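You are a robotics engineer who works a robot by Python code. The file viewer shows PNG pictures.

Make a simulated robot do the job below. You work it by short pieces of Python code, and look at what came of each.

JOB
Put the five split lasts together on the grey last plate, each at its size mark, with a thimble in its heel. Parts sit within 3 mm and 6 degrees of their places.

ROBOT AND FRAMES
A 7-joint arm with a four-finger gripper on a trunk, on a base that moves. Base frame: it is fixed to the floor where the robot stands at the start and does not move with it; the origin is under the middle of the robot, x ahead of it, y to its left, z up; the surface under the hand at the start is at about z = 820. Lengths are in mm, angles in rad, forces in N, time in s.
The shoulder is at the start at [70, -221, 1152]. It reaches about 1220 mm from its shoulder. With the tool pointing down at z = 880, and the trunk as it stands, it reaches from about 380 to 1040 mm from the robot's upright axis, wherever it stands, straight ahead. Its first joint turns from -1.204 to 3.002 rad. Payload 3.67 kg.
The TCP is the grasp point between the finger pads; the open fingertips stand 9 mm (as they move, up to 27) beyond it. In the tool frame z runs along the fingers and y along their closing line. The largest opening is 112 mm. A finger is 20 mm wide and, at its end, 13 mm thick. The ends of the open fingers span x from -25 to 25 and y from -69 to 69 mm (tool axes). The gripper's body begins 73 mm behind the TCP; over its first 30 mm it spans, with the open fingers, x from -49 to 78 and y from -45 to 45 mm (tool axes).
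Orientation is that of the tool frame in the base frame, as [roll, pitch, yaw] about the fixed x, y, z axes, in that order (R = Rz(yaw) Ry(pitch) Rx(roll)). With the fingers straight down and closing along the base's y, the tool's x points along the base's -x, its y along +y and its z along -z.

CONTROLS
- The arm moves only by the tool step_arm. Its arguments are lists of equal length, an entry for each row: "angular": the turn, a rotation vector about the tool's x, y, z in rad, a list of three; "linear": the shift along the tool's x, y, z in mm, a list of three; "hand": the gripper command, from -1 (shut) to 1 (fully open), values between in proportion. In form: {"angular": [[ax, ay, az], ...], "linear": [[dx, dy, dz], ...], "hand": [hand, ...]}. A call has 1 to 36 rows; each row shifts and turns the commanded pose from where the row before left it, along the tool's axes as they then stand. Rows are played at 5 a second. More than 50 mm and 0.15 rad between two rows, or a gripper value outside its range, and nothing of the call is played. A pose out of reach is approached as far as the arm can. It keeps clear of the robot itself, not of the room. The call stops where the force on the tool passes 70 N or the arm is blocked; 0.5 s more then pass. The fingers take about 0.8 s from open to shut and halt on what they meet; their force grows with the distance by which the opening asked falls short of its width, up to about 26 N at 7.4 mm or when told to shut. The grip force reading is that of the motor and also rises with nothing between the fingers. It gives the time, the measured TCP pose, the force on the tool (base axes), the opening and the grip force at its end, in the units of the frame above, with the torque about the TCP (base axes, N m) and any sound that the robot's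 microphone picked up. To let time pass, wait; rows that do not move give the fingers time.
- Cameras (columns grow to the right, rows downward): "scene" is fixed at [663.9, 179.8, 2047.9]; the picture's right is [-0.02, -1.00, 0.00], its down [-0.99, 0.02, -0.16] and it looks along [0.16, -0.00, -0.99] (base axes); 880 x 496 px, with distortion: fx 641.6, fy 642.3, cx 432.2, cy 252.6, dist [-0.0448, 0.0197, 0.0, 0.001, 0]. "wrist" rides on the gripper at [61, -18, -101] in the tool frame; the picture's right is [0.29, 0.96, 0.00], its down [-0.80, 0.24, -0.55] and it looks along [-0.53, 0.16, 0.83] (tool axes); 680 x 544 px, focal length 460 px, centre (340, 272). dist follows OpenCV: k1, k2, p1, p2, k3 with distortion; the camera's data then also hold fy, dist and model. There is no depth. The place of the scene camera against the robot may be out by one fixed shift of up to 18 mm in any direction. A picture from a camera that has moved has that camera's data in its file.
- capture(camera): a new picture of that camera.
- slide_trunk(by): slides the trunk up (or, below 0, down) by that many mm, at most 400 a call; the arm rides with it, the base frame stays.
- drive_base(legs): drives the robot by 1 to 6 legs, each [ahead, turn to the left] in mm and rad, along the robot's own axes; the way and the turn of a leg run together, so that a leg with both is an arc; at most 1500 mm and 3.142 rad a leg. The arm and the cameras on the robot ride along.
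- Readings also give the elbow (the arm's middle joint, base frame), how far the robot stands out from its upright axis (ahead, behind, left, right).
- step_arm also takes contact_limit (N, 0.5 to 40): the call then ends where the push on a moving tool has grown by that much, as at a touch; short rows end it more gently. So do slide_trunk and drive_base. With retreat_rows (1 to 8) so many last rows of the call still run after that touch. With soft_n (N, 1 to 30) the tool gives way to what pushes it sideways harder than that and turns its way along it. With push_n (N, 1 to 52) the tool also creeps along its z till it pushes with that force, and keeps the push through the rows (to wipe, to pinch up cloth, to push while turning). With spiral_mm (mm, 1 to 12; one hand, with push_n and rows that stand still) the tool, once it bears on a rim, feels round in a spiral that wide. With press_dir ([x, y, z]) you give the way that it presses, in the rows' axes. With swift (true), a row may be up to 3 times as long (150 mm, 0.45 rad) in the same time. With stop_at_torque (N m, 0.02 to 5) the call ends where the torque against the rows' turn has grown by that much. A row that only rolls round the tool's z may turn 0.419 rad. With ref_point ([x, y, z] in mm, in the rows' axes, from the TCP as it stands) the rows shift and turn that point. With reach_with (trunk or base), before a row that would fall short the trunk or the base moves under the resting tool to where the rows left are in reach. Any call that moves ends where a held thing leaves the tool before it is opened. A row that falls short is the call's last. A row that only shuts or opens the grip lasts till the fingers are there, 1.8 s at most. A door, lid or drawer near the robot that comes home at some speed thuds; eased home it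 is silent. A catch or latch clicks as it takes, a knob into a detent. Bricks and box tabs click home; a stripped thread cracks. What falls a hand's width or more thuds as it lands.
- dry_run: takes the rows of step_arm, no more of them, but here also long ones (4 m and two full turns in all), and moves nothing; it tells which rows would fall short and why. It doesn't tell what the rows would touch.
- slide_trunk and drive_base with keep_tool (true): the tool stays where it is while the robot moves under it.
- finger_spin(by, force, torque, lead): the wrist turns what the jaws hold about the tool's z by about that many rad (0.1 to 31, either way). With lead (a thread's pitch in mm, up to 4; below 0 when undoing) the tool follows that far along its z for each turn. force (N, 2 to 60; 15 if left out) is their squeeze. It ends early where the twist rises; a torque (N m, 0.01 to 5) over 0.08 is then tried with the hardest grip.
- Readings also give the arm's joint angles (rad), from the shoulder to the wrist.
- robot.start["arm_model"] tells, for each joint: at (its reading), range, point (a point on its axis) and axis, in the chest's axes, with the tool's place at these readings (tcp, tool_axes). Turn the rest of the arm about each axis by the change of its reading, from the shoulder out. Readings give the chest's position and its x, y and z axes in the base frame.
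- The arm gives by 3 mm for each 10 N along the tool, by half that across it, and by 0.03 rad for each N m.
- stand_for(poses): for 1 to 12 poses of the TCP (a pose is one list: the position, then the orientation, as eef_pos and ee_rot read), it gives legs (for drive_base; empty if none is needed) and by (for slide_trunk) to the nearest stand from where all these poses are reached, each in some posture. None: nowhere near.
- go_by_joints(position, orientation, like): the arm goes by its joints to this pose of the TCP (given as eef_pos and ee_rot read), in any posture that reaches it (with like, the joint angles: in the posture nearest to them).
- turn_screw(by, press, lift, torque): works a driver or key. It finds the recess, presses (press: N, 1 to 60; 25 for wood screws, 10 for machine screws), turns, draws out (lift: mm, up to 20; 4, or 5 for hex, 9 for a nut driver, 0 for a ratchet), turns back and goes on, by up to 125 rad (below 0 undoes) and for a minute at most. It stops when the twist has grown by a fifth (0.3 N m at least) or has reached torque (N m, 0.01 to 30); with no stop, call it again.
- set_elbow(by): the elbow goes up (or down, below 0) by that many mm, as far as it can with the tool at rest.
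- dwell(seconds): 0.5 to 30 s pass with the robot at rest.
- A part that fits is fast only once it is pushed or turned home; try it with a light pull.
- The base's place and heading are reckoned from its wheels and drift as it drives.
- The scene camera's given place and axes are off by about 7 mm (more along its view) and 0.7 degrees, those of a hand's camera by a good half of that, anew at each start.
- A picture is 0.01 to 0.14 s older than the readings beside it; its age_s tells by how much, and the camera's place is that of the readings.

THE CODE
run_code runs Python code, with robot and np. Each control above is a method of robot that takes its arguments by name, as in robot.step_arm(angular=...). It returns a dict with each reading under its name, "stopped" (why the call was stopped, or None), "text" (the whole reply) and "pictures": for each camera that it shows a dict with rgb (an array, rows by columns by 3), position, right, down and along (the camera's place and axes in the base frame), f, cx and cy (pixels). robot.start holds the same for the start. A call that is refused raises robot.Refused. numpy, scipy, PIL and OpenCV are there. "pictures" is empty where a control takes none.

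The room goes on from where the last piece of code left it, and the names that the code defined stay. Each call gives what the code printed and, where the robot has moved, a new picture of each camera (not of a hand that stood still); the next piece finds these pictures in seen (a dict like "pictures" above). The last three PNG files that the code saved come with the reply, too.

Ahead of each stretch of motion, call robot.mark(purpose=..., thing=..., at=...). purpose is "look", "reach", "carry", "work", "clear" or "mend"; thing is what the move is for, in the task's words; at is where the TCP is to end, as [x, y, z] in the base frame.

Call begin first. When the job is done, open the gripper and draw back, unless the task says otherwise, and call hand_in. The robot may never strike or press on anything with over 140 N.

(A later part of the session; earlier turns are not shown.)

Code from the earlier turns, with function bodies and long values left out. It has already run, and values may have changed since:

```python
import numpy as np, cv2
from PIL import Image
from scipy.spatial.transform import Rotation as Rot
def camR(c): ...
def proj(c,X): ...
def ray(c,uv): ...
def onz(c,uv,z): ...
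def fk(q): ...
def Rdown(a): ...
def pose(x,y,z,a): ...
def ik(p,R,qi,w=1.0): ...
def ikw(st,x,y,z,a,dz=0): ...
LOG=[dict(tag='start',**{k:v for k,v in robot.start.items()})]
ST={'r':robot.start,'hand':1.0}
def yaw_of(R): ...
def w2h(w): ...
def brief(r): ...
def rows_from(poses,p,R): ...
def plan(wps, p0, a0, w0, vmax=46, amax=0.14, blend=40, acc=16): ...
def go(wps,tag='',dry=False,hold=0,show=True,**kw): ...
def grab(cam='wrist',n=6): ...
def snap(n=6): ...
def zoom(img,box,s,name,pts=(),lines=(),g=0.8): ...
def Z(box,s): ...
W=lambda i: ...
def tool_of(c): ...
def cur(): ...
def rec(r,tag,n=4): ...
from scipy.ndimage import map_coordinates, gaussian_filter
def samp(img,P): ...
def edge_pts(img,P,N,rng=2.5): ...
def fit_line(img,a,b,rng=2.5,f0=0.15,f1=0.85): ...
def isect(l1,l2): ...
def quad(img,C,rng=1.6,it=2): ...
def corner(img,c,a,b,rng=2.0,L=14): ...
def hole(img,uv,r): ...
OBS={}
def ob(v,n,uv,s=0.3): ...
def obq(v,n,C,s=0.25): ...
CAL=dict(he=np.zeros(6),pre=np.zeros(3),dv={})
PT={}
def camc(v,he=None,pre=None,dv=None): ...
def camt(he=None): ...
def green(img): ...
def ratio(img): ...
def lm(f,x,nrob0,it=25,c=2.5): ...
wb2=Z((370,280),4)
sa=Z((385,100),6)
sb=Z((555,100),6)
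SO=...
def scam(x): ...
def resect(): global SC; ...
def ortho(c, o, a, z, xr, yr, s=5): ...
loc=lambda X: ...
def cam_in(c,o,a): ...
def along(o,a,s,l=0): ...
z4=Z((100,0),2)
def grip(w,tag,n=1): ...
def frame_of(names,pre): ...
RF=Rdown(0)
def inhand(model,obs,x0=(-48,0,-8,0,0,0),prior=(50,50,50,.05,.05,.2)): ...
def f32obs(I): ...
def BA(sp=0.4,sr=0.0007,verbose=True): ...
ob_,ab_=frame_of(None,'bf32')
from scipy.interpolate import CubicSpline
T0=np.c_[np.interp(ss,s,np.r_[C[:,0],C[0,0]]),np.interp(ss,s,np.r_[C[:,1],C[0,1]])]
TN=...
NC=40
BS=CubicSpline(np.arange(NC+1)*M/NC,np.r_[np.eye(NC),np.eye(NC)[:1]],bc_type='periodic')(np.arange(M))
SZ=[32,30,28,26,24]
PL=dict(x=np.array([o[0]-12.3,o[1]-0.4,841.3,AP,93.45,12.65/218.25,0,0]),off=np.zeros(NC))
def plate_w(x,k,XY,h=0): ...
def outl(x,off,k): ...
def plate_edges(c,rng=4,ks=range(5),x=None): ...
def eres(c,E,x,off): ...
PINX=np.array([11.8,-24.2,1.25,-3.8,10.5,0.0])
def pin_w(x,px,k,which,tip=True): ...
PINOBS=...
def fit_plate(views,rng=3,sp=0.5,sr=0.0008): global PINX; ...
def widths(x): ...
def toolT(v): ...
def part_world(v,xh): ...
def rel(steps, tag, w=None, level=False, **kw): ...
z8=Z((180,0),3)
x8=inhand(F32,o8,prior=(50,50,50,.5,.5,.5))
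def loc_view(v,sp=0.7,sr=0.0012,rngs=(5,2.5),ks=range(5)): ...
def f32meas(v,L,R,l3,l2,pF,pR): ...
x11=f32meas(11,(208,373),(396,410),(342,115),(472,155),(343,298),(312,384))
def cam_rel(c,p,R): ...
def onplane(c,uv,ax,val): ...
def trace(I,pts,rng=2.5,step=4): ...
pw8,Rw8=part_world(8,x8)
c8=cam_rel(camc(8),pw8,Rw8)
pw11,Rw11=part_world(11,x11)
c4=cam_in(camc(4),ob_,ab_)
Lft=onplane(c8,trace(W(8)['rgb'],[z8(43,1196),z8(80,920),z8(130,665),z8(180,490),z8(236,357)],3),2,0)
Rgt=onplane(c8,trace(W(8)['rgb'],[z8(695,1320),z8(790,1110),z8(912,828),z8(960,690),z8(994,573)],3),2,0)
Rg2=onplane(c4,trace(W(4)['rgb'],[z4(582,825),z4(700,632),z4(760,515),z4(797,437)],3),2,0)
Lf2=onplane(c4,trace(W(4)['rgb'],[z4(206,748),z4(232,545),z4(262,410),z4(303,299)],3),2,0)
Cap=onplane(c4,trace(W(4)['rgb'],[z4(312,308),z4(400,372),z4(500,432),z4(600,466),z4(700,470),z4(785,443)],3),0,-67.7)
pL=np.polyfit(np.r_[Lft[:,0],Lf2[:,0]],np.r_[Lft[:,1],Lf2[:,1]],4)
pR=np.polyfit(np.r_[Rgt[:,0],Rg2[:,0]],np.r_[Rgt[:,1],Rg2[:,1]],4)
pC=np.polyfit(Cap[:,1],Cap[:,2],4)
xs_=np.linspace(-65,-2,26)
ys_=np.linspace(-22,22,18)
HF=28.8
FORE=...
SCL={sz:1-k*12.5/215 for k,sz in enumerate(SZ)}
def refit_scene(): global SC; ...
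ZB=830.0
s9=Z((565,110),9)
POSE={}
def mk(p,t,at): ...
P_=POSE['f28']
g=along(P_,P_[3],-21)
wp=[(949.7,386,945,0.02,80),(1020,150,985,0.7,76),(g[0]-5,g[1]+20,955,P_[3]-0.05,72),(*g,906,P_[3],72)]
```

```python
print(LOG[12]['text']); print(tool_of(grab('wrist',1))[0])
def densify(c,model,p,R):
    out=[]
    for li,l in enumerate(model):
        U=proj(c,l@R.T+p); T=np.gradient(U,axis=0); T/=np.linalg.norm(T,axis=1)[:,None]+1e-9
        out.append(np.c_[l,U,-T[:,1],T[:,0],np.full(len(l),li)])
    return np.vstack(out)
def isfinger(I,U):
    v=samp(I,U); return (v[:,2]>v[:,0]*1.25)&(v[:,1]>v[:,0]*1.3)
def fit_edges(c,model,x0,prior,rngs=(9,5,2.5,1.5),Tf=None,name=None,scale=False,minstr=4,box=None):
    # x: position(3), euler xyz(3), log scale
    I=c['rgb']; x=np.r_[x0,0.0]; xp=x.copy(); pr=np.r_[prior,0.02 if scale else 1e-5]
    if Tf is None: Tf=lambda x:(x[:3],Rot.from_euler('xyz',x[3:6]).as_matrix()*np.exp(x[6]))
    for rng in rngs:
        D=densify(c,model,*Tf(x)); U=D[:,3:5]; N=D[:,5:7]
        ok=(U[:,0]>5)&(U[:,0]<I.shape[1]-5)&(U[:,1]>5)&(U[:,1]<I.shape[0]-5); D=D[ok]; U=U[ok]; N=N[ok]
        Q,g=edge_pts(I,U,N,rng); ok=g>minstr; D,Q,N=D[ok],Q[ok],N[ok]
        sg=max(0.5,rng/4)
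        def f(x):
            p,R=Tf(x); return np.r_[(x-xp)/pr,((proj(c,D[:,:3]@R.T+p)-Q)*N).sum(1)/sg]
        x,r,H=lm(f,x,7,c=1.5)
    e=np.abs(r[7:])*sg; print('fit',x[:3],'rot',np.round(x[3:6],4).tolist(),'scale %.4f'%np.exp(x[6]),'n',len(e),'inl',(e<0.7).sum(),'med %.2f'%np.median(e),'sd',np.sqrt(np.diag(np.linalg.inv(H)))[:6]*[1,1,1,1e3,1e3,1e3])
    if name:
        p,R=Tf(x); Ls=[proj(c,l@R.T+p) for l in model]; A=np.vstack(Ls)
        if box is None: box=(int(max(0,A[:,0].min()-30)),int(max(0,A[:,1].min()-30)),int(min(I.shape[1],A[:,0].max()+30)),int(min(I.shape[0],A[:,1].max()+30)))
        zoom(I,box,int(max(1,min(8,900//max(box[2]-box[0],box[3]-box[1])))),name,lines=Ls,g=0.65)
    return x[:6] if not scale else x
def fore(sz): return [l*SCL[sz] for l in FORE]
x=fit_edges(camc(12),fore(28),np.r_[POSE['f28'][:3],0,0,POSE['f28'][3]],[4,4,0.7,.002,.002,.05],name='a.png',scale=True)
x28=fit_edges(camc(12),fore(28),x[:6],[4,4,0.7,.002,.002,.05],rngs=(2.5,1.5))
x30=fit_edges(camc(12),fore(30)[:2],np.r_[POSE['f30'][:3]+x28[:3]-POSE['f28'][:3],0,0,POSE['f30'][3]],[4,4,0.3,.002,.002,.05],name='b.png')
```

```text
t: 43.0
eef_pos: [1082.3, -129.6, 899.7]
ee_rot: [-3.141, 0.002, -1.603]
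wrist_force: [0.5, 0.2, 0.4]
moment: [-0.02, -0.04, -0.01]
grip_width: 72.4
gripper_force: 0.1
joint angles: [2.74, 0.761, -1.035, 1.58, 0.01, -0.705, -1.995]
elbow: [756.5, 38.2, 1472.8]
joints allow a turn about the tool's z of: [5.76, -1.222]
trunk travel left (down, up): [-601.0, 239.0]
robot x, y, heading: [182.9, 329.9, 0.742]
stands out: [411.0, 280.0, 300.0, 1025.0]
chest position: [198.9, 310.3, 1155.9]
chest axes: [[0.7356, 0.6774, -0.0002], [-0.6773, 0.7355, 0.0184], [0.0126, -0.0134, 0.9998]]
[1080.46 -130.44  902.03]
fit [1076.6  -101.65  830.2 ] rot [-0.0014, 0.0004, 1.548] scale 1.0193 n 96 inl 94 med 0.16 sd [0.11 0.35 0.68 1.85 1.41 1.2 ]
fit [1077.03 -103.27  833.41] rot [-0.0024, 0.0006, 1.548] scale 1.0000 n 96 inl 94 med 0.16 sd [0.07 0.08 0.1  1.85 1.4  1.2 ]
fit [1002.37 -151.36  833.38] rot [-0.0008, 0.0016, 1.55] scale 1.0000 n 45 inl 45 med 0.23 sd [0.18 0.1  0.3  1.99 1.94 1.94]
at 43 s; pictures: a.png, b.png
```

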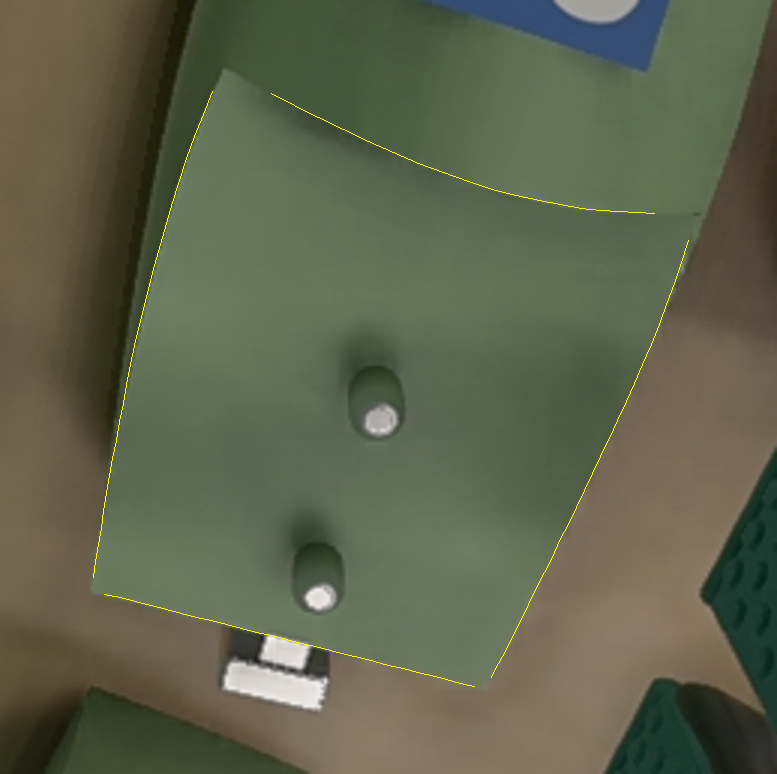

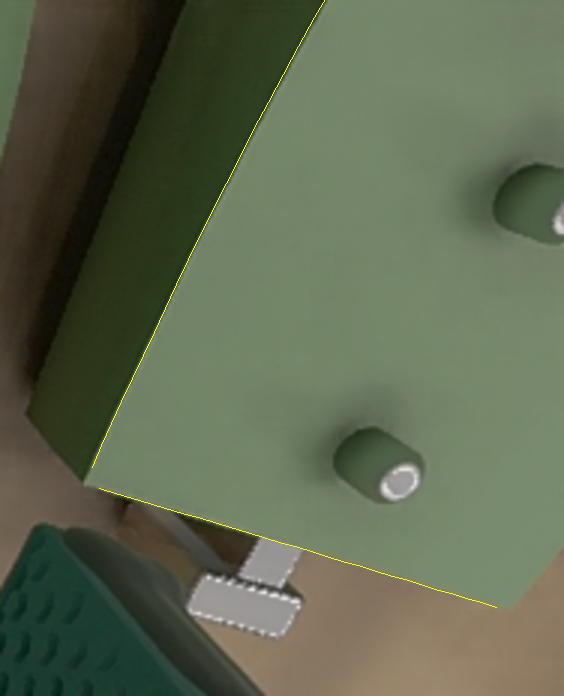

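```python
g=along(x28,x28[5],-20.5); print(g)
r=go([(*g,885,x28[5],70),(*g,857.5,x28[5],70)],'f28 at',blend=10,vmax=22,acc=10)
x=fit_edges(camc(13),fore(28),x28,[3,3,3,.002,.002,.05],name='a.png')
p,R=tool_of(W(13)); print('in tool',R.T@(x[:3]-p))
```

```text
(np.float64(1076.5592901336618), np.float64(-123.76779912481692))
t 44.2 pos [1074.5, -118.1, 860.9] a 1.5476 zaxis [-0.0027, -0.0049] F [0.6, 0.7, -0.4] M [0.03, 0.01, -0.02] w 69.5 gf 0.1 stop None
view 13
   camTCP [1073.84 -119.32  860.88] a 1.5478 tilt mrad [ 0.31 -5.18] cmd [1076.56 -123.77  857.5     1.55   70.  ]
fit [1077.69 -104.16  831.23] rot [-0.0037, 0.0011, 1.547] scale 1.0000 n 96 inl 95 med 0.16 sd [0.05 0.05 0.05 1.72 1.14 0.9 ]
in tool [-15.4   -3.49  29.57]
at 44 s; pictures: scene, wrist, a.png
```

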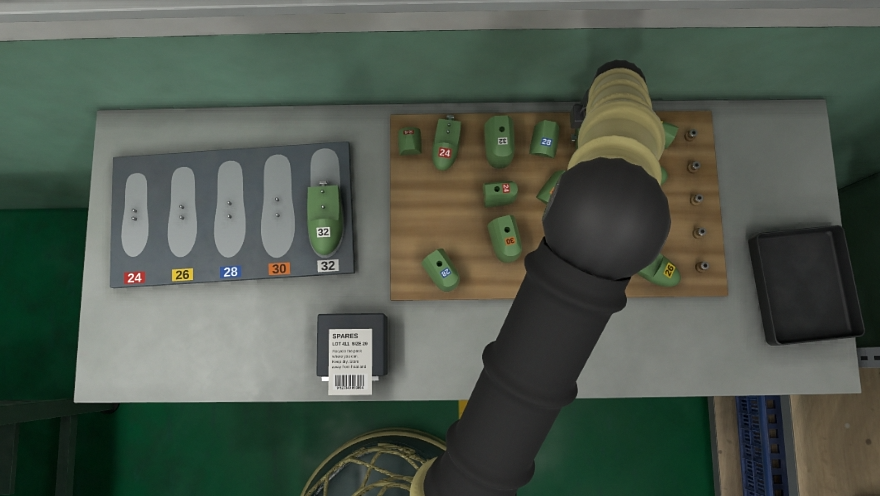

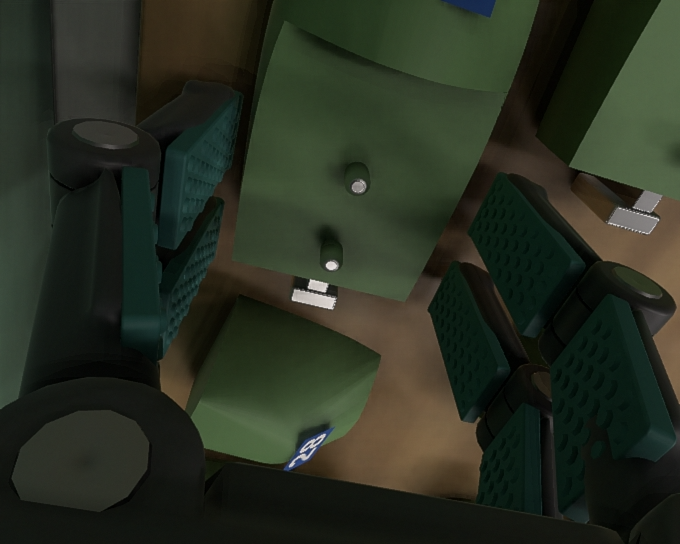

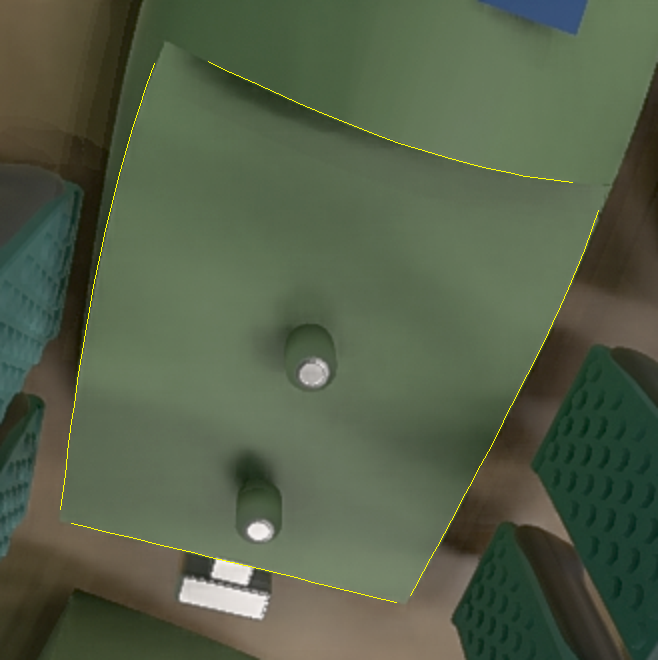

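```python
CMD={'p':np.array([1074.3,-118.9,861.8]),'R':Rot.from_rotvec([-0.0024,0.0013,0]).as_matrix()@Rdown(1.548)}
print(CMD['R'][:2,2]*1000)
SKIP=('t','eef_pos','ee_rot','wrist_force','moment','grip_width','gripper_force','elbow','trunk travel left (down, up)','robot x, y, heading','stands out','chest axes')
def play(poses,ws,tag,pic=True,**kw):
    ang,lin=rows_from(poses,CMD['p'],CMD['R']); hand=[w2h(w) for w in ws]
    for i in range(0,len(ang),36):
        r=robot.step_arm(angular=ang[i:i+36],linear=lin[i:i+36],hand=hand[i:i+36],**kw)
        if r['stopped']: break
    ST['w']=ws[-1]; CMD['p'],CMD['R']=poses[-1][0].copy(),poses[-1][1].copy(); ST['cmd']=np.r_[CMD['p'],yaw_of(CMD['R'])]
    rec(r,tag); print('   ',[l for l in r['text'].split('\n') if l.split(':')[0] not in SKIP and not l.startswith('stopped')])
    if r['stopped'] or 'push_n' in kw or 'soft_n' in kw:
        p,R=tool_of(W(len(LOG)-1))
        if r['stopped'] and "row's line" in r['stopped']: CMD['p'][2]=p[2]
        else: CMD['p'],CMD['R']=p,R
    return r
def go(wps,tag='',dry=False,hold=0,**kw):
    pk={k:kw.pop(k) for k in ('vmax','amax','blend','acc') if k in kw}
    a=yaw_of(CMD['R']); a+=2*np.pi*round((ST['a']-a)/(2*np.pi))
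    tr=plan(wps,CMD['p'],a,ST['w'],**pk)
    if hold: tr=np.r_[tr,np.repeat(tr[-1:],hold,0)]
    poses=[(t[:3],Rdown(t[3])) for t in tr]
    if dry:
        ang,lin=rows_from(poses,CMD['p'],CMD['R']); print(len(tr),robot.dry_run(angular=ang[:36],linear=lin[:36],hand=[w2h(t[4]) for t in tr][:36])['text']); return
    ST['a']=tr[-1,3]; return play(poses,list(tr[:,4]),tag,**kw)
def rel(steps,tag,w=None,**kw):
    q,Q=CMD['p'].copy(),CMD['R'].copy(); poses=[]
    for s in steps:
        q=q+np.array(s[:3],float); Q=Rot.from_euler('z',s[3]).as_matrix()@Q
        if len(s)>4: Q=Rot.from_rotvec([s[4],s[5],0]).as_matrix()@Q
        poses.append((q,Q))
    ws=[ST['w']]*len(steps) if w is None else (list(w) if np.ndim(w) else [w]*len(steps))
    return play(poses,ws,tag,**kw)
def grip(w,tag,n=1): return rel([(0,0,0,0)]*n,tag,w=w)
V=lambda:len(LOG)-1
d=R@np.array([5.1,-3.4,5.3]); print(d)
r=rel([(*(d*0.6),0,0.004,0),(*(d*0.4),0),(0,0,0,0),(0,0,0,0)],'f28 closed',w=[70,70,70,44])
x=fit_edges(camc(V()),fore(28),x,[3,3,3,.004,.004,.05],name='a.png')
def in_tool(v,x):
    p,R=toolT(v); Rp=Rot.from_euler('xyz',x[3:6]).as_matrix(); return np.r_[R.T@(x[:3]-p),Rot.from_matrix(RF@R.T@Rp).as_rotvec()]
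xh=in_tool(V(),x); print(xh[:3],xh[3:]*1000)
```

```text
[-1.3 -2.4]
[ 3.28 -5.2  -5.27]
t 46.1 pos [1076.7, -122.1, 856.8] a 1.5476 zaxis [-0.0046, -0.0019] F [0.6, 0.3, 0.7] M [0.03, 0.03, 0.0] w 57.2 gf 25.9 stop None
view 14
   camTCP [1076.7  -122.11  857.28] a 1.5479 tilt mrad [-2.98 -1.11] cmd [1077.58 -124.1   856.53    1.55]
    ['mean force: [-0.07, -0.26, -0.08]', 'joint angles: [2.7, 0.803, -0.997, 1.593, -0.005, -0.641, -1.984]', "joints allow a turn about the tool's z of: [5.76, -1.222]", 'chest position: [199.1, 310.8, 1155.3]']
fit [1077.21 -104.34  834.03] rot [-0.0031, -0.0097, 1.5366] scale 1.0000 n 55 inl 32 med 0.55 sd [0.1  0.13 0.16 3.99 3.59 1.87]
[-17.81  -0.17  23.23] [ -6.1  -10.88 -11.35]
at 46 s; pictures: scene, wrist, a.png
```

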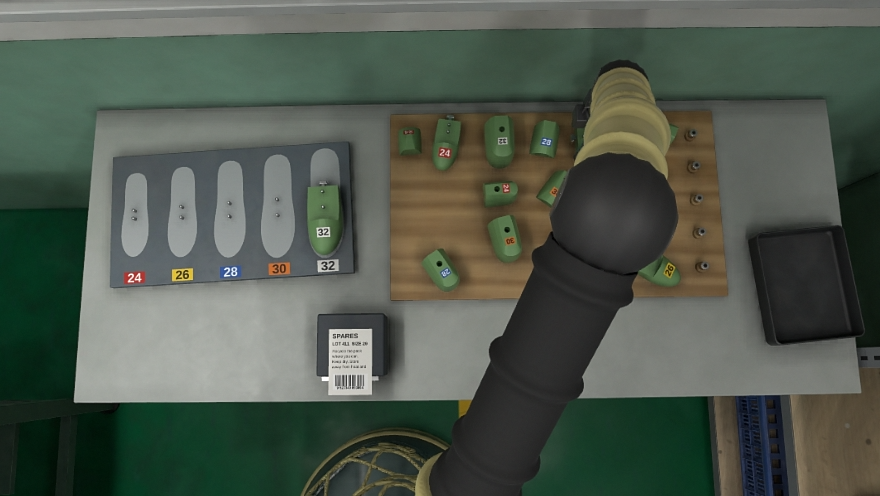

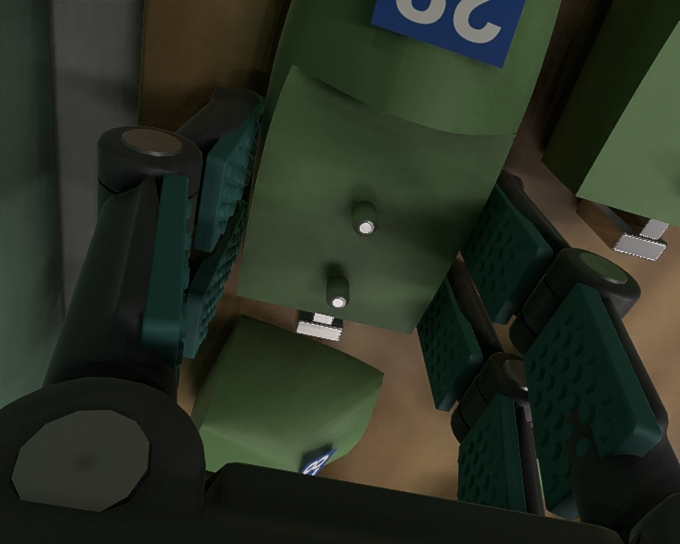

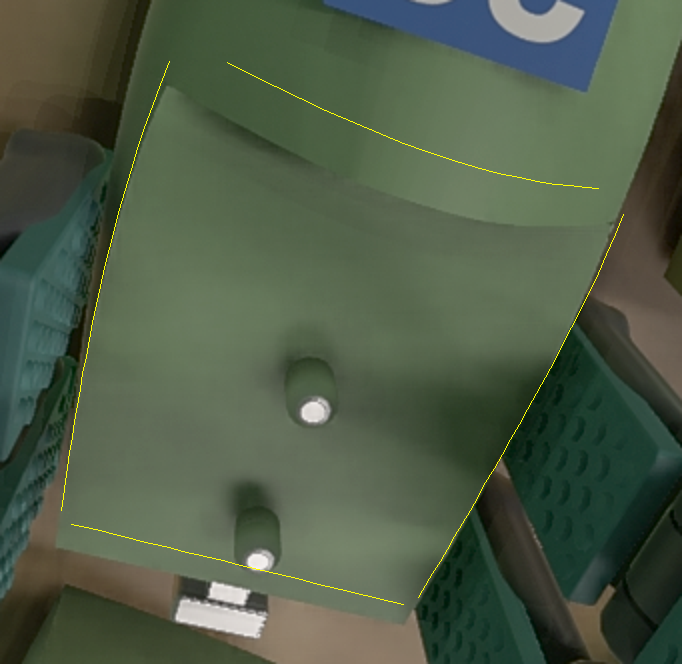

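```python
def grad_img(I):
    a=np.log(gaussian_filter(I.astype(float),(1.2,1.2,0))+8); return np.gradient(a,axis=1),np.gradient(a,axis=0)
def coarse(c,model,x0,rxy=8,rz=2,ra=0.05,step=1.0):
    gx,gy=grad_img(c['rgb']); best=[]; H_,W_=gx.shape[:2]; Rc=camR(c)
    off=np.array([(dx,dy,dz) for dx in np.arange(-rxy,rxy+.01,step) for dy in np.arange(-rxy,rxy+.01,step) for dz in (np.arange(-rz,rz+.01,1.0) if rz else [0])])
    for da in (np.arange(-ra,ra+1e-6,0.025) if ra else [0]):
        R=Rot.from_euler('xyz',x0[3:6]+[0,0,da]).as_matrix(); D=densify(c,model,x0[:3],R); Xw=D[:,:3]@R.T+x0[:3]
        U=proj(c,(Xw[None]+off[:,None]).reshape(-1,3)).reshape(len(off),-1,2); u=np.round(U).astype(int)
        ok=(u[...,0]>0)&(u[...,0]<W_)&(u[...,1]>0)&(u[...,1]<H_); u0=np.clip(u[...,0],0,W_-1); u1=np.clip(u[...,1],0,H_-1)
        g=np.linalg.norm(gx[u1,u0]*D[None,:,5,None]+gy[u1,u0]*D[None,:,6,None],axis=2); s=(np.minimum(g,0.06)*ok).mean(1); k=s.argmax(); best.append((s[k],*off[k],da))
    b=max(best); x=np.array(x0[:6],float); x[:3]+=b[1:4]; x[5]+=b[4]; print('coarse',np.round(b,3)); return x
x=coarse(camc(14),fore(28),np.array([1077.2,-104.3,832,0,0,1.547]))
x=fit_edges(camc(14),fore(28),x,[3,3,3,.02,.02,.05],rngs=(4,2.5,1.5),name='a.png'); xh=in_tool(14,x); print(xh[:3],xh[3:]*1000)
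```

```text
coarse [0.06 0.   4.   1.   0.  ]
fit [1077.25 -100.53  833.83] rot [-0.0111, 0.0006, 1.5462] scale 1.0000 n 95 inl 92 med 0.14 sd [0.08 0.07 0.06 2.95 1.33 0.89]
[-21.61  -0.13  23.43] [-14.01  -0.57  -1.73]
at 46 s; pictures: a.png
```

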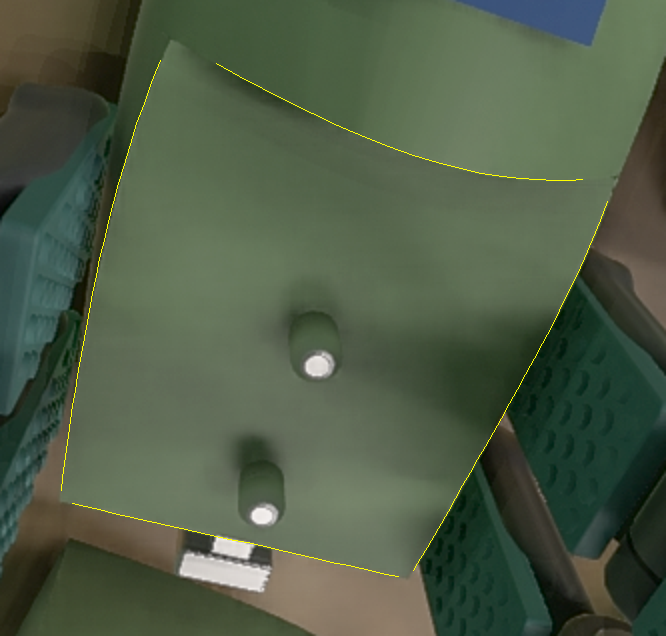

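```python
print([pin_w(PL['x'],PINX,2,w_) for w_ in (0,1)])
mk('carry','forepart of last 28',(968,574,865))
r=go([(*CMD['p'][:2],960,1.548,44),(1060,60,985,1.2,44),(1020,462,950,0.28,44)],'f28 way',blend=45,hold=1)
E=loc_view(V(),sp=2,rngs=(8,4,2))
pp=[proj(camc(V()),pin_w(PL['x'],PINX,k,w_,t))[0] for k in (1,2,3) for w_ in (0,1) for t in (0,1)]; print(np.round(pp,1).tolist())
zoom(W(V())['rgb'],(500,0,680,260),4,'a.png',pts=pp)
```

```text
[array([975.29, 574.01, 850.06]), array([949.3 , 573.41, 850.13])]
t 50.7 pos [1019.3, 463.8, 952.1] a 0.2856 zaxis [0.0043, 0.0029] F [0.6, 0.1, -1.6] M [0.05, -0.04, -0.04] w 57.2 gf 25.6 stop None
view 15
   camTCP [1018.99  462.87  952.1 ] a 0.2869 tilt mrad [4.63 1.51] cmd [1020.    462.    950.      0.28]
    ['joint angles: [2.316, -0.124, -0.627, 1.798, 0.757, -0.813, -0.497]', "joints allow a turn about the tool's z of: [3.665, -3.84]", 'chest position: [185.0, 325.1, 1152.3]']
loc 15 107 dv [-0.15  0.28  1.29] [ 0.71 -0.08 -0.63] med px 0.12 sd [0.21 0.09 0.09]
[[430.8, 62.8], [434.8, 67.3], [479.4, -9.0], [486.0, -7.6], [583.8, 169.7], [593.1, 177.8], [627.8, 124.2], [639.5, 130.8], [704.0, 253.8], [716.5, 263.8], [740.2, 225.0], [754.4, 234.4]]
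at 51 s; pictures: scene, wrist, a.png
```

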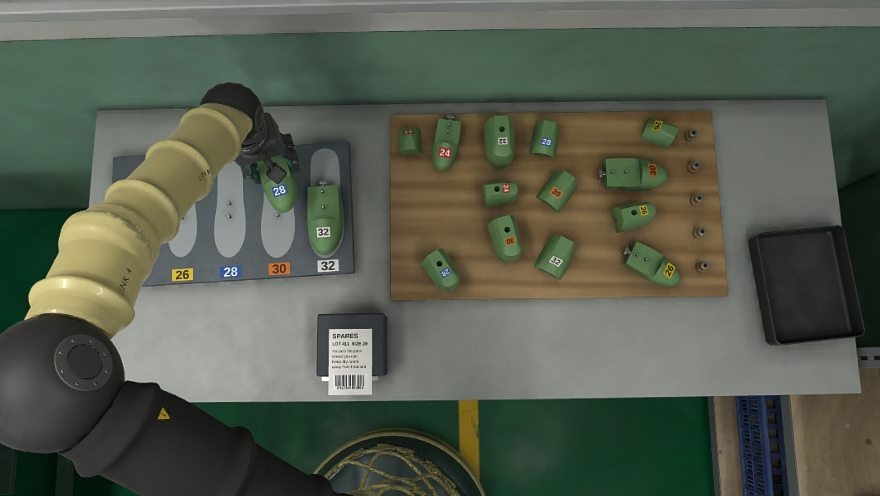

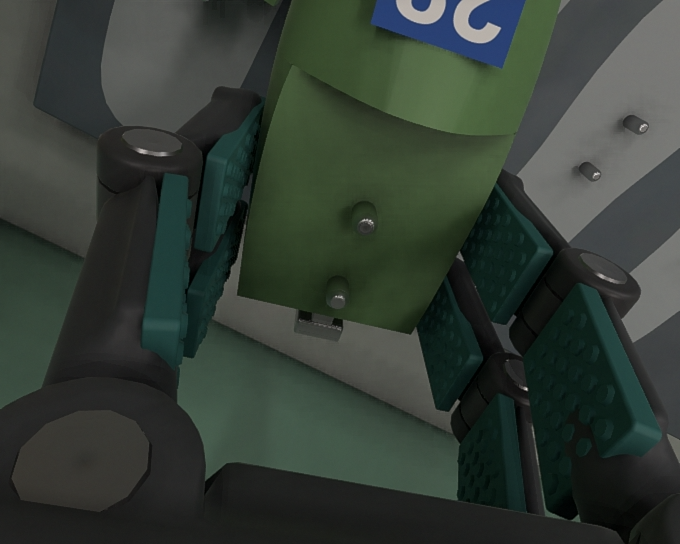

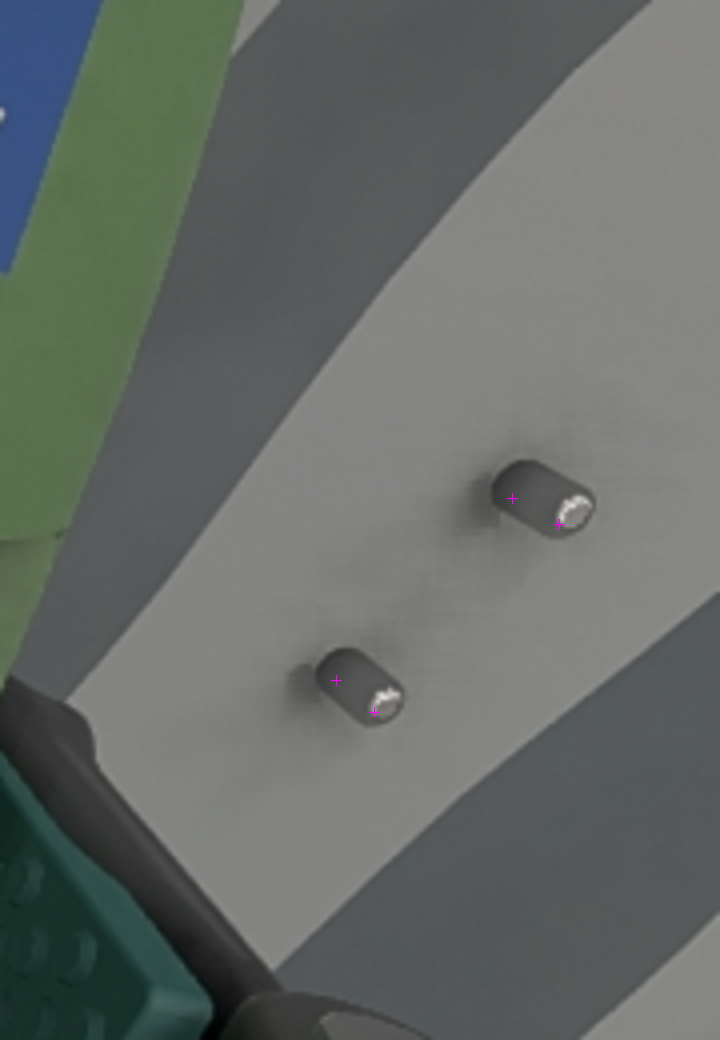

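```python
zz=Z((500,0),4); c=camc(15)
def to_plate(X,k):
    x=PL['x']; d=np.atleast_2d(X)[:,:2]-x[:2]; return np.c_[d[:,0]*np.cos(x[3])+d[:,1]*np.sin(x[3]),-d[:,0]*np.sin(x[3])+d[:,1]*np.cos(x[3])-k*x[4]]
zp=plate_w(PL['x'],2,[0,0])[0,2]
print('tips',to_plate(onz(c,[zz(386,704),zz(576,513)],zp+10),2),'bases',to_plate(onz(c,[zz(345,675),zz(523,488)],zp),2))
c=camc(6); zp0=PL['x'][2]
print('32 tips',to_plate(onz(c,[OBS[(6,'p32R')][0],OBS[(6,'p32F')][0]],zp0+10),0),'bases',to_plate(onz(c,[OBS[(6,'p32Rb')][0],OBS[(6,'p32Fb')][0]],zp0),0))
c=camc(0); print('view0 30R, 26?',to_plate(onz(c,[wb2(566,527)],zp0+10),1),to_plate(onz(c,[wb2(1095,578)],zp0+10),3))
ims=[]
for k in range(5):
    o_=plate_w(PL['x'],k,[0,0])[0]; im,xs,ys=ortho(SC,o_,PL['x'][3],o_[2]+5,(-35,22),(-10,10),12); ims.append(im)
Image.fromarray(np.hstack(ims)).save('a.png')
```

```text
tips [[  7.69   1.34]
 [-18.66   1.5 ]] bases [[  8.13   1.3 ]
 [-18.24   1.08]]
32 tips [[ 11.49   1.09]
 [-24.52   1.1 ]] bases [[ 12.1    0.79]
 [-24.28   0.61]]
view0 30R, 26? [[9.78 0.51]] [[-12.94   1.26]]
at 51 s; pictures: a.png
```

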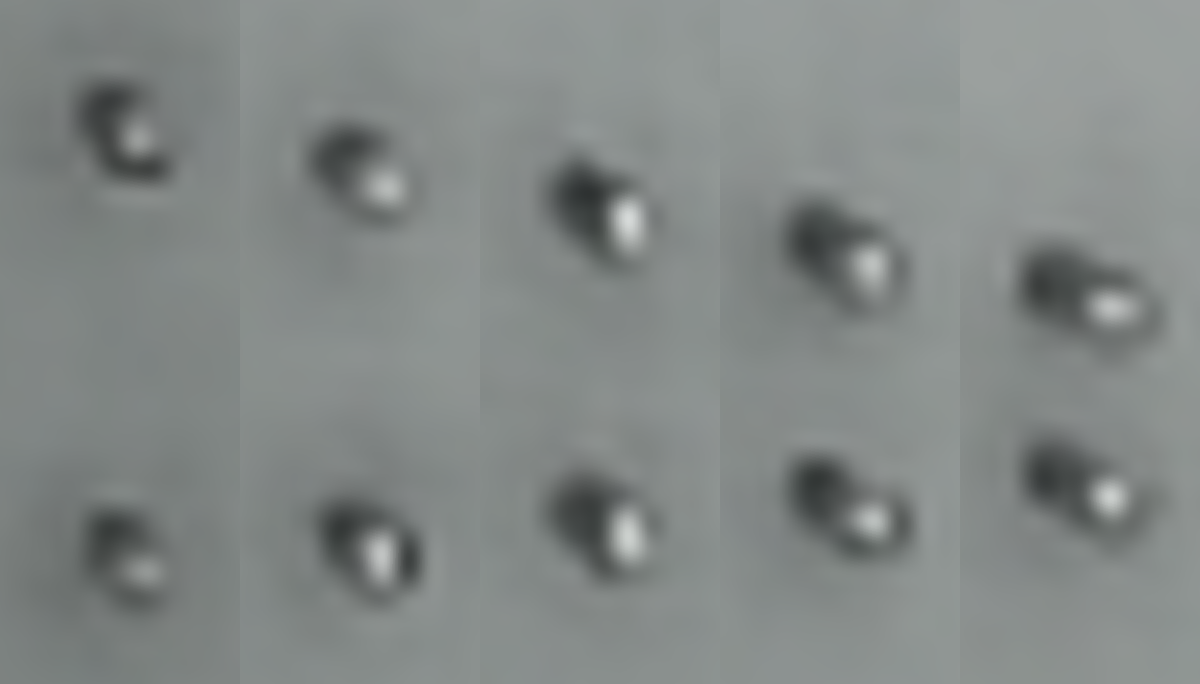

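```python
PINOBS+=[(15,2,0,True,np.array(zz(386,704)),.35),(15,2,1,True,np.array(zz(576,513)),.35),(15,2,0,False,np.array(zz(345,675)),.5),(15,2,1,False,np.array(zz(523,488)),.5),(0,1,0,True,np.array(wb2(566,527)),.5),(0,3,1,True,np.array(wb2(1095,578)),.6)]
import inspect
def fit_plate(views,rng=2.5,sp=1.0,sr=0.0012):
    global PINX
    Es={v:plate_edges(camc(v),rng) for v in views}; Esc=plate_edges(SC,1.5); nv=len(views)
    def scm(d):
        R=Rot.from_rotvec(d[3:]).as_matrix()@camR(SC); c=dict(SC); c.update(position=SC['position']+d[:3],right=R[:,0],down=R[:,1],along=R[:,2]); return c
    def un(z): return z[:8],z[8:8+NC],z[8+NC:14+NC],z[14+NC:20+NC],z[20+NC:].reshape(-1,6)
    def f(z):
        x,off,px,ds,dv=un(z); r=[off/1.5,(px-[11.8,-24.2,1.45,-3.45,10.,0])/[3,3,.2,.2,1,1],x[6:8]/0.002,ds/[5,5,5,.002,.002,.002],(dv/[sp,sp,sp,sr,sr,sr]).ravel()]
        cs={v:camc(v,dv=dv[i]) for i,v in enumerate(views)}
        for v in views: r.append(eres(cs[v],Es[v],x,off)/0.5)
        r.append(eres(scm(ds),Esc,x,off)/0.5)
        for v,k,wh,tip,uv,s in PINOBS:
            if v in cs: r.append((proj(cs[v],pin_w(x,px,k,wh,tip))[0]-uv)/s)
        return np.concatenate(r)
    n0=NC+14+6*nv
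    z,r,H=lm(f,np.r_[PL['x'],PL['off'],PINX,np.zeros(6),np.ravel([CAL['dv'].get(v,np.zeros(6)) for v in views])],n0); x,off,px,ds,dv=un(z); PL.update(x=x,off=off); PINX=px
    Tn=T0+TN*(BS@off)[:,None]; print('plate',x[:3],'yaw %.4f pitch %.2f step %.3f'%(x[3],x[4],x[5]*np.ptp(Tn[:,0])),x[6:]*1000,'ends',Tn[:,0].min().round(2),Tn[:,0].max().round(2),'pins',px)
    for i,v in enumerate(views):
        CAL['dv'][v]=dv[i]; e=eres(camc(v),Es[v],x,off); print(v,len(e),'dv',dv[i,:3],dv[i,3:]*1000,'med px %.2f'%(np.median(np.abs(e)) if len(e) else 0),[np.round(proj(camc(v),pin_w(x,px,k,wh,tip))[0]-uv,1).tolist() for v2,k,wh,tip,uv,s in PINOBS if v2==v])
    return Es
Es=fit_plate([0,1,2,6,7,10,11,15])
zoom(W(15)['rgb'],(0,0,680,544),2,'a.png',pts=Es[15][:,2:4],g=0.6)
x11=f32meas(11,(208,373),(396,410),(342,115),(472,155),(343,298),(312,384))
```

```text
plate [971.06 386.04 839.73] yaw 0.0242 pitch 93.31 step 12.692 [-1.83  2.34] ends -109.14 108.65 pins [ 11.34 -24.72   1.54  -3.38  10.27   1.05]
0 286 dv [ 0.1  -0.25 -0.03] [-0.27 -0.78  1.53] med px 0.06 [[-0.0, -0.4], [0.4, -0.4], [0.3, -0.5], [0.1, -0.5], [0.4, 0.3], [0.8, -0.3]]
1 64 dv [ 0.24 -0.47 -1.13] [-0.73  0.58 -0.72] med px 0.09 [[-0.1, 0.3], [-0.1, 0.3], [-0.0, -1.1], [-0.0, -1.0]]
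2 142 dv [-0.19 -0.04 -0.24] [-0.55  0.16 -0.64] med px 0.09 [[0.2, 0.4], [0.3, 0.6], [0.0, -0.9], [-0.2, -1.0]]
6 33 dv [0.75 0.02 0.24] [ 0.07  0.37 -0.64] med px 0.12 [[-0.1, 0.3], [-0.0, 0.4], [0.8, -0.7], [0.4, -1.2]]
7 81 dv [ 0.65 -0.02  0.38] [-0.18 -0.46 -0.23] med px 0.13 []
10 71 dv [-1.19  0.25 -0.21] [-0.39 -0.17  0.67] med px 0.13 []
11 80 dv [-1.06  0.27 -0.22] [-0.33 -0.23  0.87] med px 0.11 []
15 108 dv [0.67 0.19 1.14] [ 1.32 -0.18 -0.71] med px 0.10 [[-0.4, 0.1], [-0.8, 0.0], [0.1, -0.9], [0.2, -0.5]]
in hand [-46.24   0.24  -8.45] rot mrad [  0.65 -15.88   3.29] rms px 0.49 sd [0.11 0.07 0.12 3.29 2.86 1.19]
[994.98 387.48 868.57] [ 0.53 -1.44 21.24]
pin tip in part [-48.69   0.03 -18.46] base [-48.71   0.03 -28.73]
pin tip in part [-12.63   0.14 -18.58] base [-12.65   0.14 -28.84]
0 [995.02 387.5  838.57]
-46 [949.03 386.52 838.51]
-70 [925.04 386.01 838.47]
-90 [905.04 385.59 838.44]
-110 [885.05 385.16 838.41]
at 51 s; pictures: a.png
```

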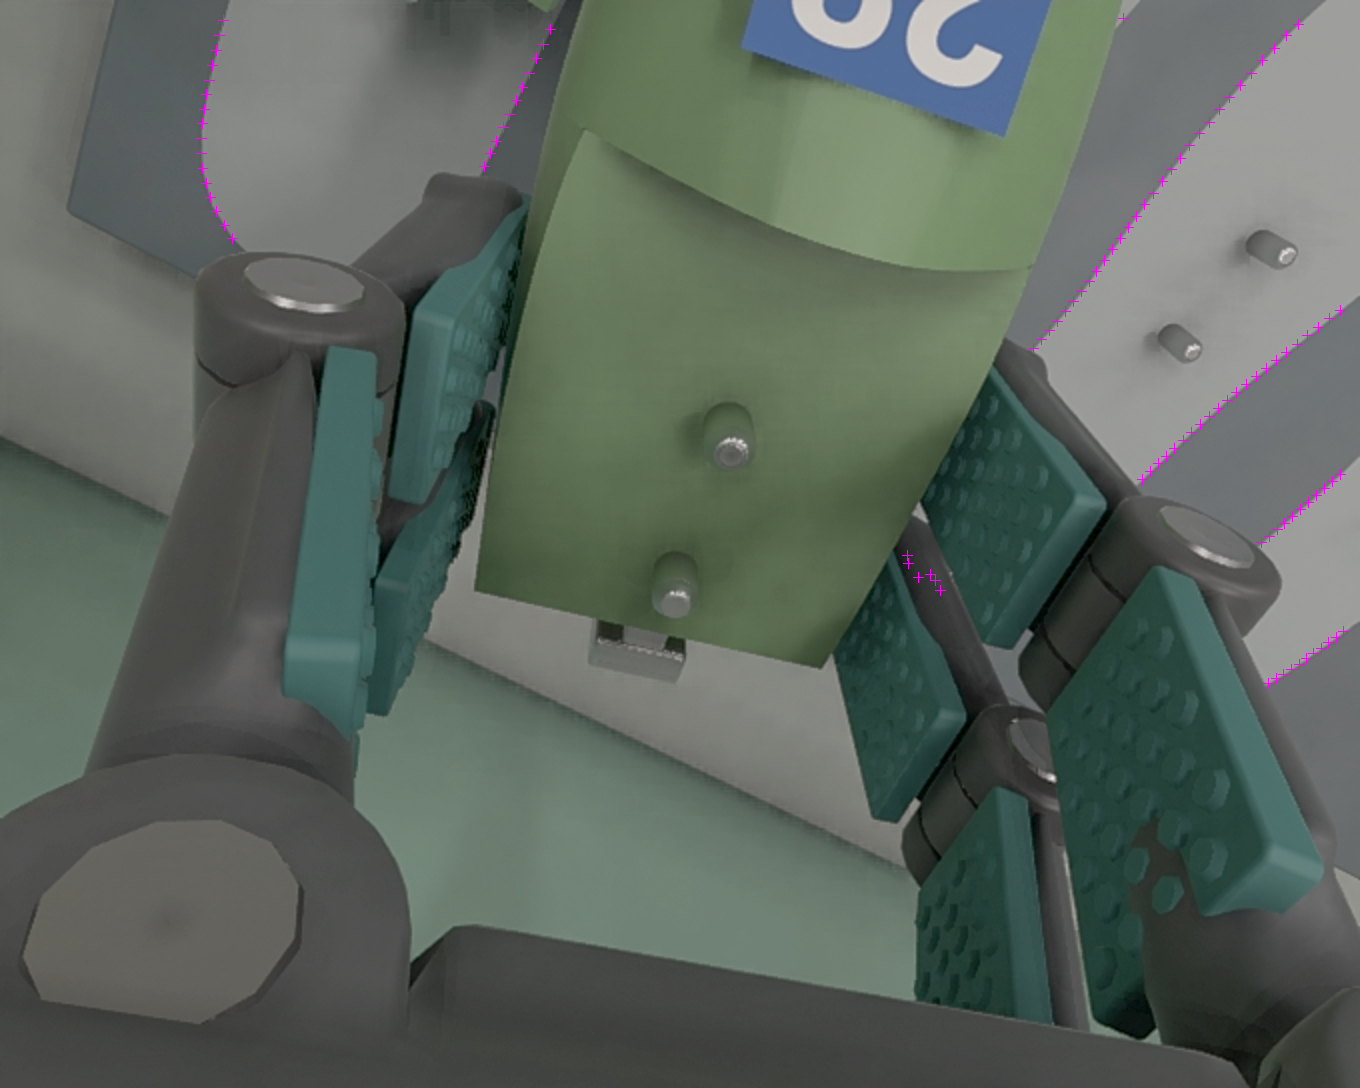

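```python
def fore_goal(k):
    return plate_w(PL['x'],k,[PINX[0]-k*PINX[2]+12.8,PINX[5]-0.1])[0],PL['x'][3]
def hand_fit(v,model,xh,prior=(2,2,2,.003,.02,.03),rngs=(4,2.5,1.5),name=None):
    ct=dict(camt(),rgb=W(v)['rgb']); Tf=lambda x:(x[:3],RF.T@Rot.from_rotvec(x[3:6]).as_matrix())
    return fit_edges(ct,model,xh,prior,rngs=rngs,Tf=Tf,name=name)
def tcp_for(xh,gp,ga):
    a=ga-xh[5]; return gp-Rdown(a)@xh[:3],a
xh[3]=-0.003; xh=hand_fit(15,fore(28),xh)
gp,ga=fore_goal(2); t,a=tcp_for(xh,gp,ga); print(gp,t,a)
r=go([(t[0]+4,t[1]-12,915,a+0.02,44),(t[0],t[1],t[2]+17,a,44)],'f28 hov',blend=25,hold=2,acc=12)
def offset(v,xh,gp,ga,ref=(0,0,0)):
    pw,Rw=part_world(v,xh); e=Rot.from_matrix(Rw).as_euler('xyz'); da=(ga-e[2]+np.pi)%(2*np.pi)-np.pi
    ref=np.array(ref,float); d=gp+Rot.from_euler('z',ga).as_matrix()@ref-(pw+Rw@ref); print('needs',d,'da %.4f'%da,'roll,pitch mrad',e[:2]*1000)
    p,_=toolT(v); q=pw+Rw@ref; dt=d+(Rot.from_euler('z',da).as_matrix()-np.eye(3))@(p-q); return dt,da
E=loc_view(V(),sp=2,rngs=(8,4,2)); xh=hand_fit(V(),fore(28),xh); dt,da=offset(V(),xh,gp,ga,(-26,0,0))
zoom(W(V())['rgb'],(0,0,680,544),2,'a.png',pts=E[:,2:4],g=0.6)
```

```text
fit [-21.69  -0.02  23.49] rot [-0.0078, -0.001, -0.0021] scale 1.0000 n 96 inl 93 med 0.19 sd [0.07 0.06 0.06 2.15 1.25 0.88]
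[987.57 574.07 840.13] [965.89 573.52 863.62] 0.026304003514304522
t 52.6 pos [964.2, 573.1, 883.2] a 0.0316 zaxis [-0.0019, -0.0037] F [-0.7, -0.2, -2.0] M [0.01, -0.07, -0.01] w 57.2 gf 25.6 stop None
view 16
   camTCP [966.16 574.66 882.19] a 0.0313 tilt mrad [-0.38 -4.32] cmd [965.89 573.52 880.62   0.03]
    ['mean force: [0.47, 0.67, -2.14]', 'joint angles: [2.251, -0.209, -0.456, 1.782, 0.77, -0.716, -0.068]', "joints allow a turn about the tool's z of: [1.222, -4.363]", 'chest position: [184.9, 328.2, 1153.4]']
loc 16 94 dv [-0.68 -0.18  0.89] [-0.32  0.27 -0.28] med px 0.11 sd [0.15 0.05 0.06]
fit [-21.67  -0.06  23.44] rot [-0.0101, -0.0008, -0.0019] scale 1.0000 n 96 inl 96 med 0.15 sd [0.07 0.06 0.06 2.12 1.24 0.88]
needs [  0.44  -0.8  -19.49] da -0.0048 roll,pitch mrad [-14.7   -0.02]
at 53 s; pictures: scene, wrist, a.png
```

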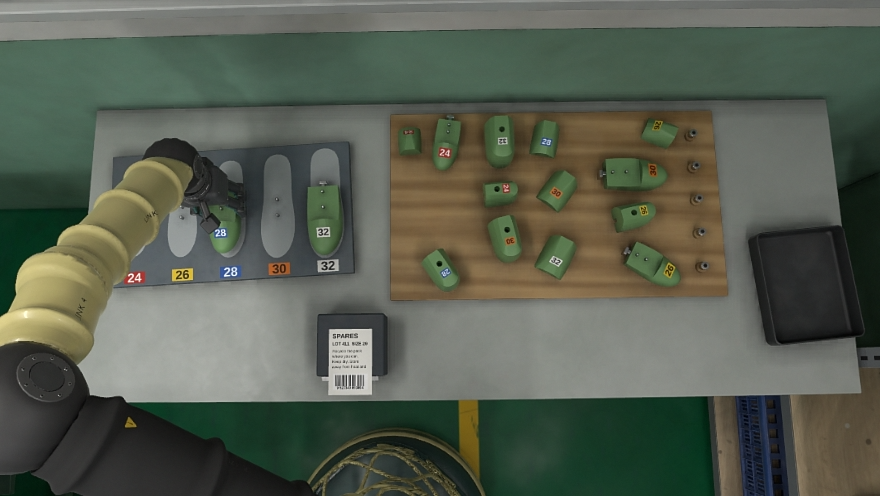

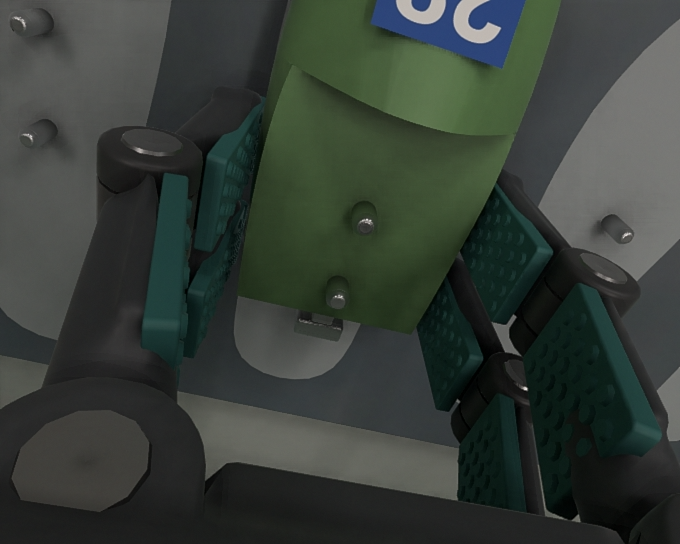

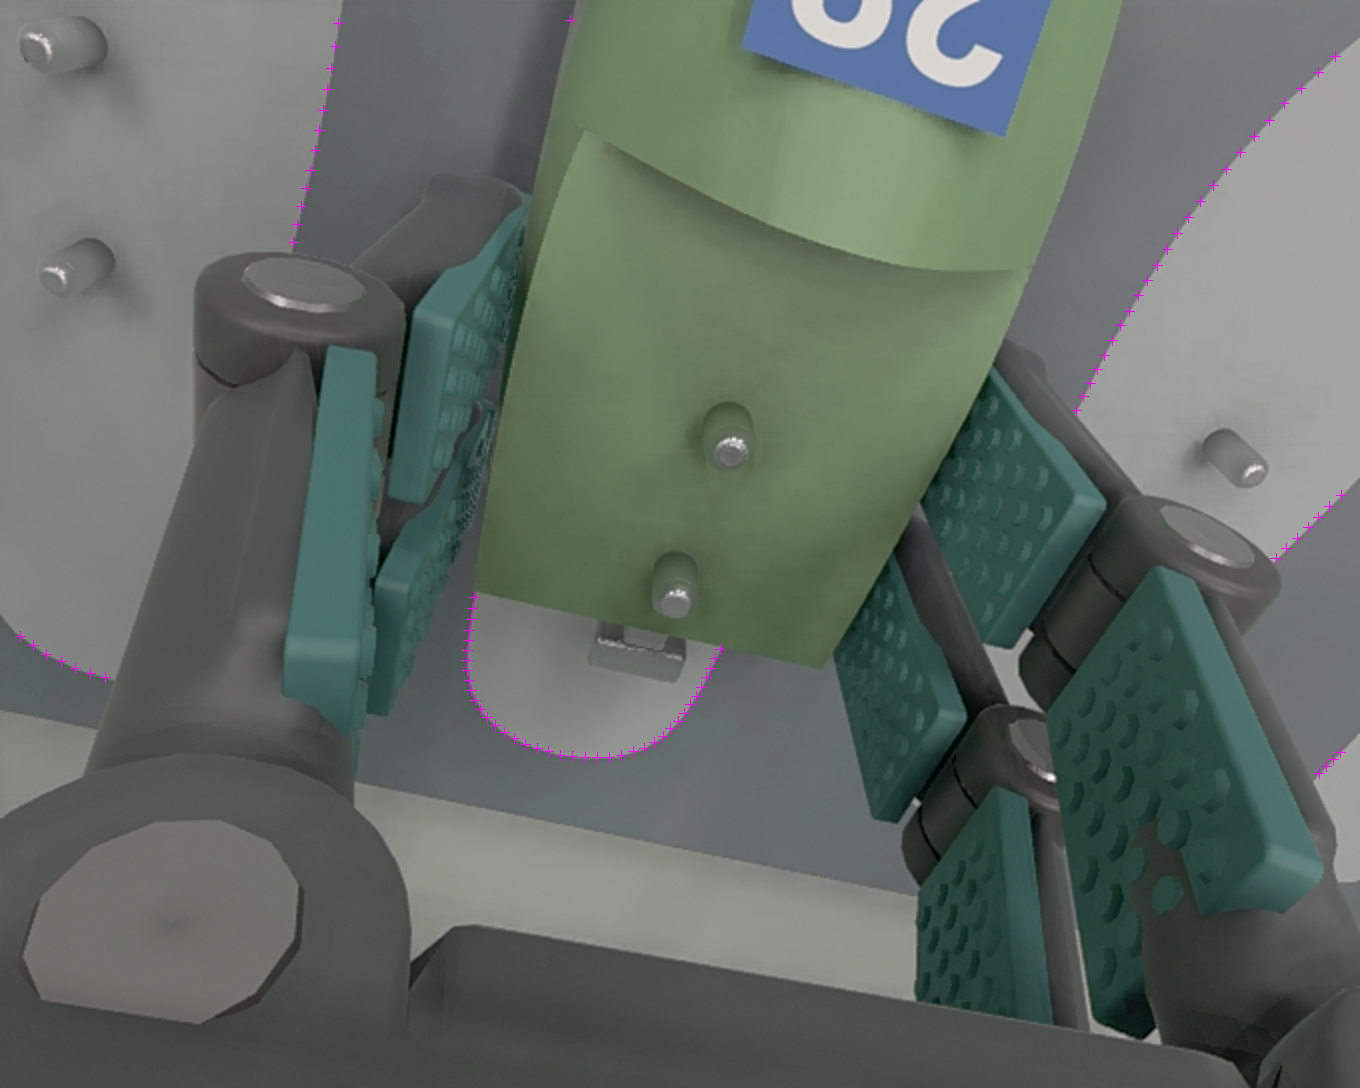

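```python
zz=Z((0,0),2)
PINOBS+=[(16,1,1,True,np.array(zz(36,47)),.5),(16,1,0,True,np.array(zz(53,280)),.5),(16,3,1,True,np.array(zz(1252,474)),.5),(16,1,1,False,np.array(zz(80,43)),.8),(16,1,0,False,np.array(zz(92,262)),.8),(16,3,1,False,np.array(zz(1223,449)),.8)]
Es=fit_plate([0,1,2,6,7,10,11,15,16])
xs32=fit_edges(camc(11),fore(32),np.array([995,387.5,839.7,0,0,0.021]),[2,2,2,.0003,.003,.03],rngs=(3,1.5))
print(to_plate(xs32[:3],0),PINX,plate_w(PL['x'],0,[24,0]))
```

```text
plate [971.13 386.15 839.54] yaw 0.0243 pitch 93.36 step 12.692 [-2.33  1.94] ends -109.15 108.76 pins [ 11.22 -25.     1.42  -3.61  11.17   0.47]
0 286 dv [ 0.26 -0.27 -0.05] [-0.3  -0.55  1.63] med px 0.06 [[-0.1, -0.2], [0.2, -0.1], [0.0, -0.7], [-0.2, -0.7], [0.2, 0.7], [0.7, 0.3]]
1 63 dv [ 0.34 -0.5  -1.15] [-0.83  0.55 -0.77] med px 0.09 [[0.0, 0.3], [-0.1, 0.6], [-0.7, -1.5], [-0.7, -1.1]]
2 142 dv [-0.09 -0.11 -0.23] [-0.53  0.22 -0.53] med px 0.09 [[0.1, 0.4], [0.2, 0.9], [-0.6, -1.2], [-0.8, -1.2]]
6 33 dv [ 0.84 -0.14  0.29] [ 0.12  0.12 -0.34] med px 0.10 [[-0.1, 0.2], [-0.1, 0.8], [-0.2, -1.3], [-0.5, -1.5]]
7 81 dv [0.69 0.05 0.26] [-0.34 -0.32 -0.18] med px 0.12 []
10 72 dv [-1.18  0.31 -0.35] [-0.39 -0.08  0.7 ] med px 0.13 []
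11 80 dv [-1.03  0.33 -0.37] [-0.39 -0.04  0.98] med px 0.11 []
15 106 dv [0.88 0.28 0.93] [ 1.32  0.05 -1.04] med px 0.10 [[-0.2, 0.2], [-0.5, 0.0], [-0.6, -1.5], [-0.6, -1.1]]
16 94 dv [-0.75  0.02  0.6 ] [-0.2  -0.93 -0.73] med px 0.13 [[1.1, 0.6], [1.0, -0.4], [0.9, 0.0], [2.8, -1.7], [1.8, -2.7], [-1.1, -3.2]]
fit [994.94 387.48 839.73] rot [-0.0001, 0.0005, 0.0218] scale 1.0000 n 96 inl 88 med 0.16 sd [0.07 0.04 0.05 0.3  0.84 0.79]
[[23.84  0.75]] [ 11.22 -25.     1.42  -3.61  11.17   0.47] [[995.12 386.73 839.48]]
at 53 s; pictures: none, as the robot has not moved
```

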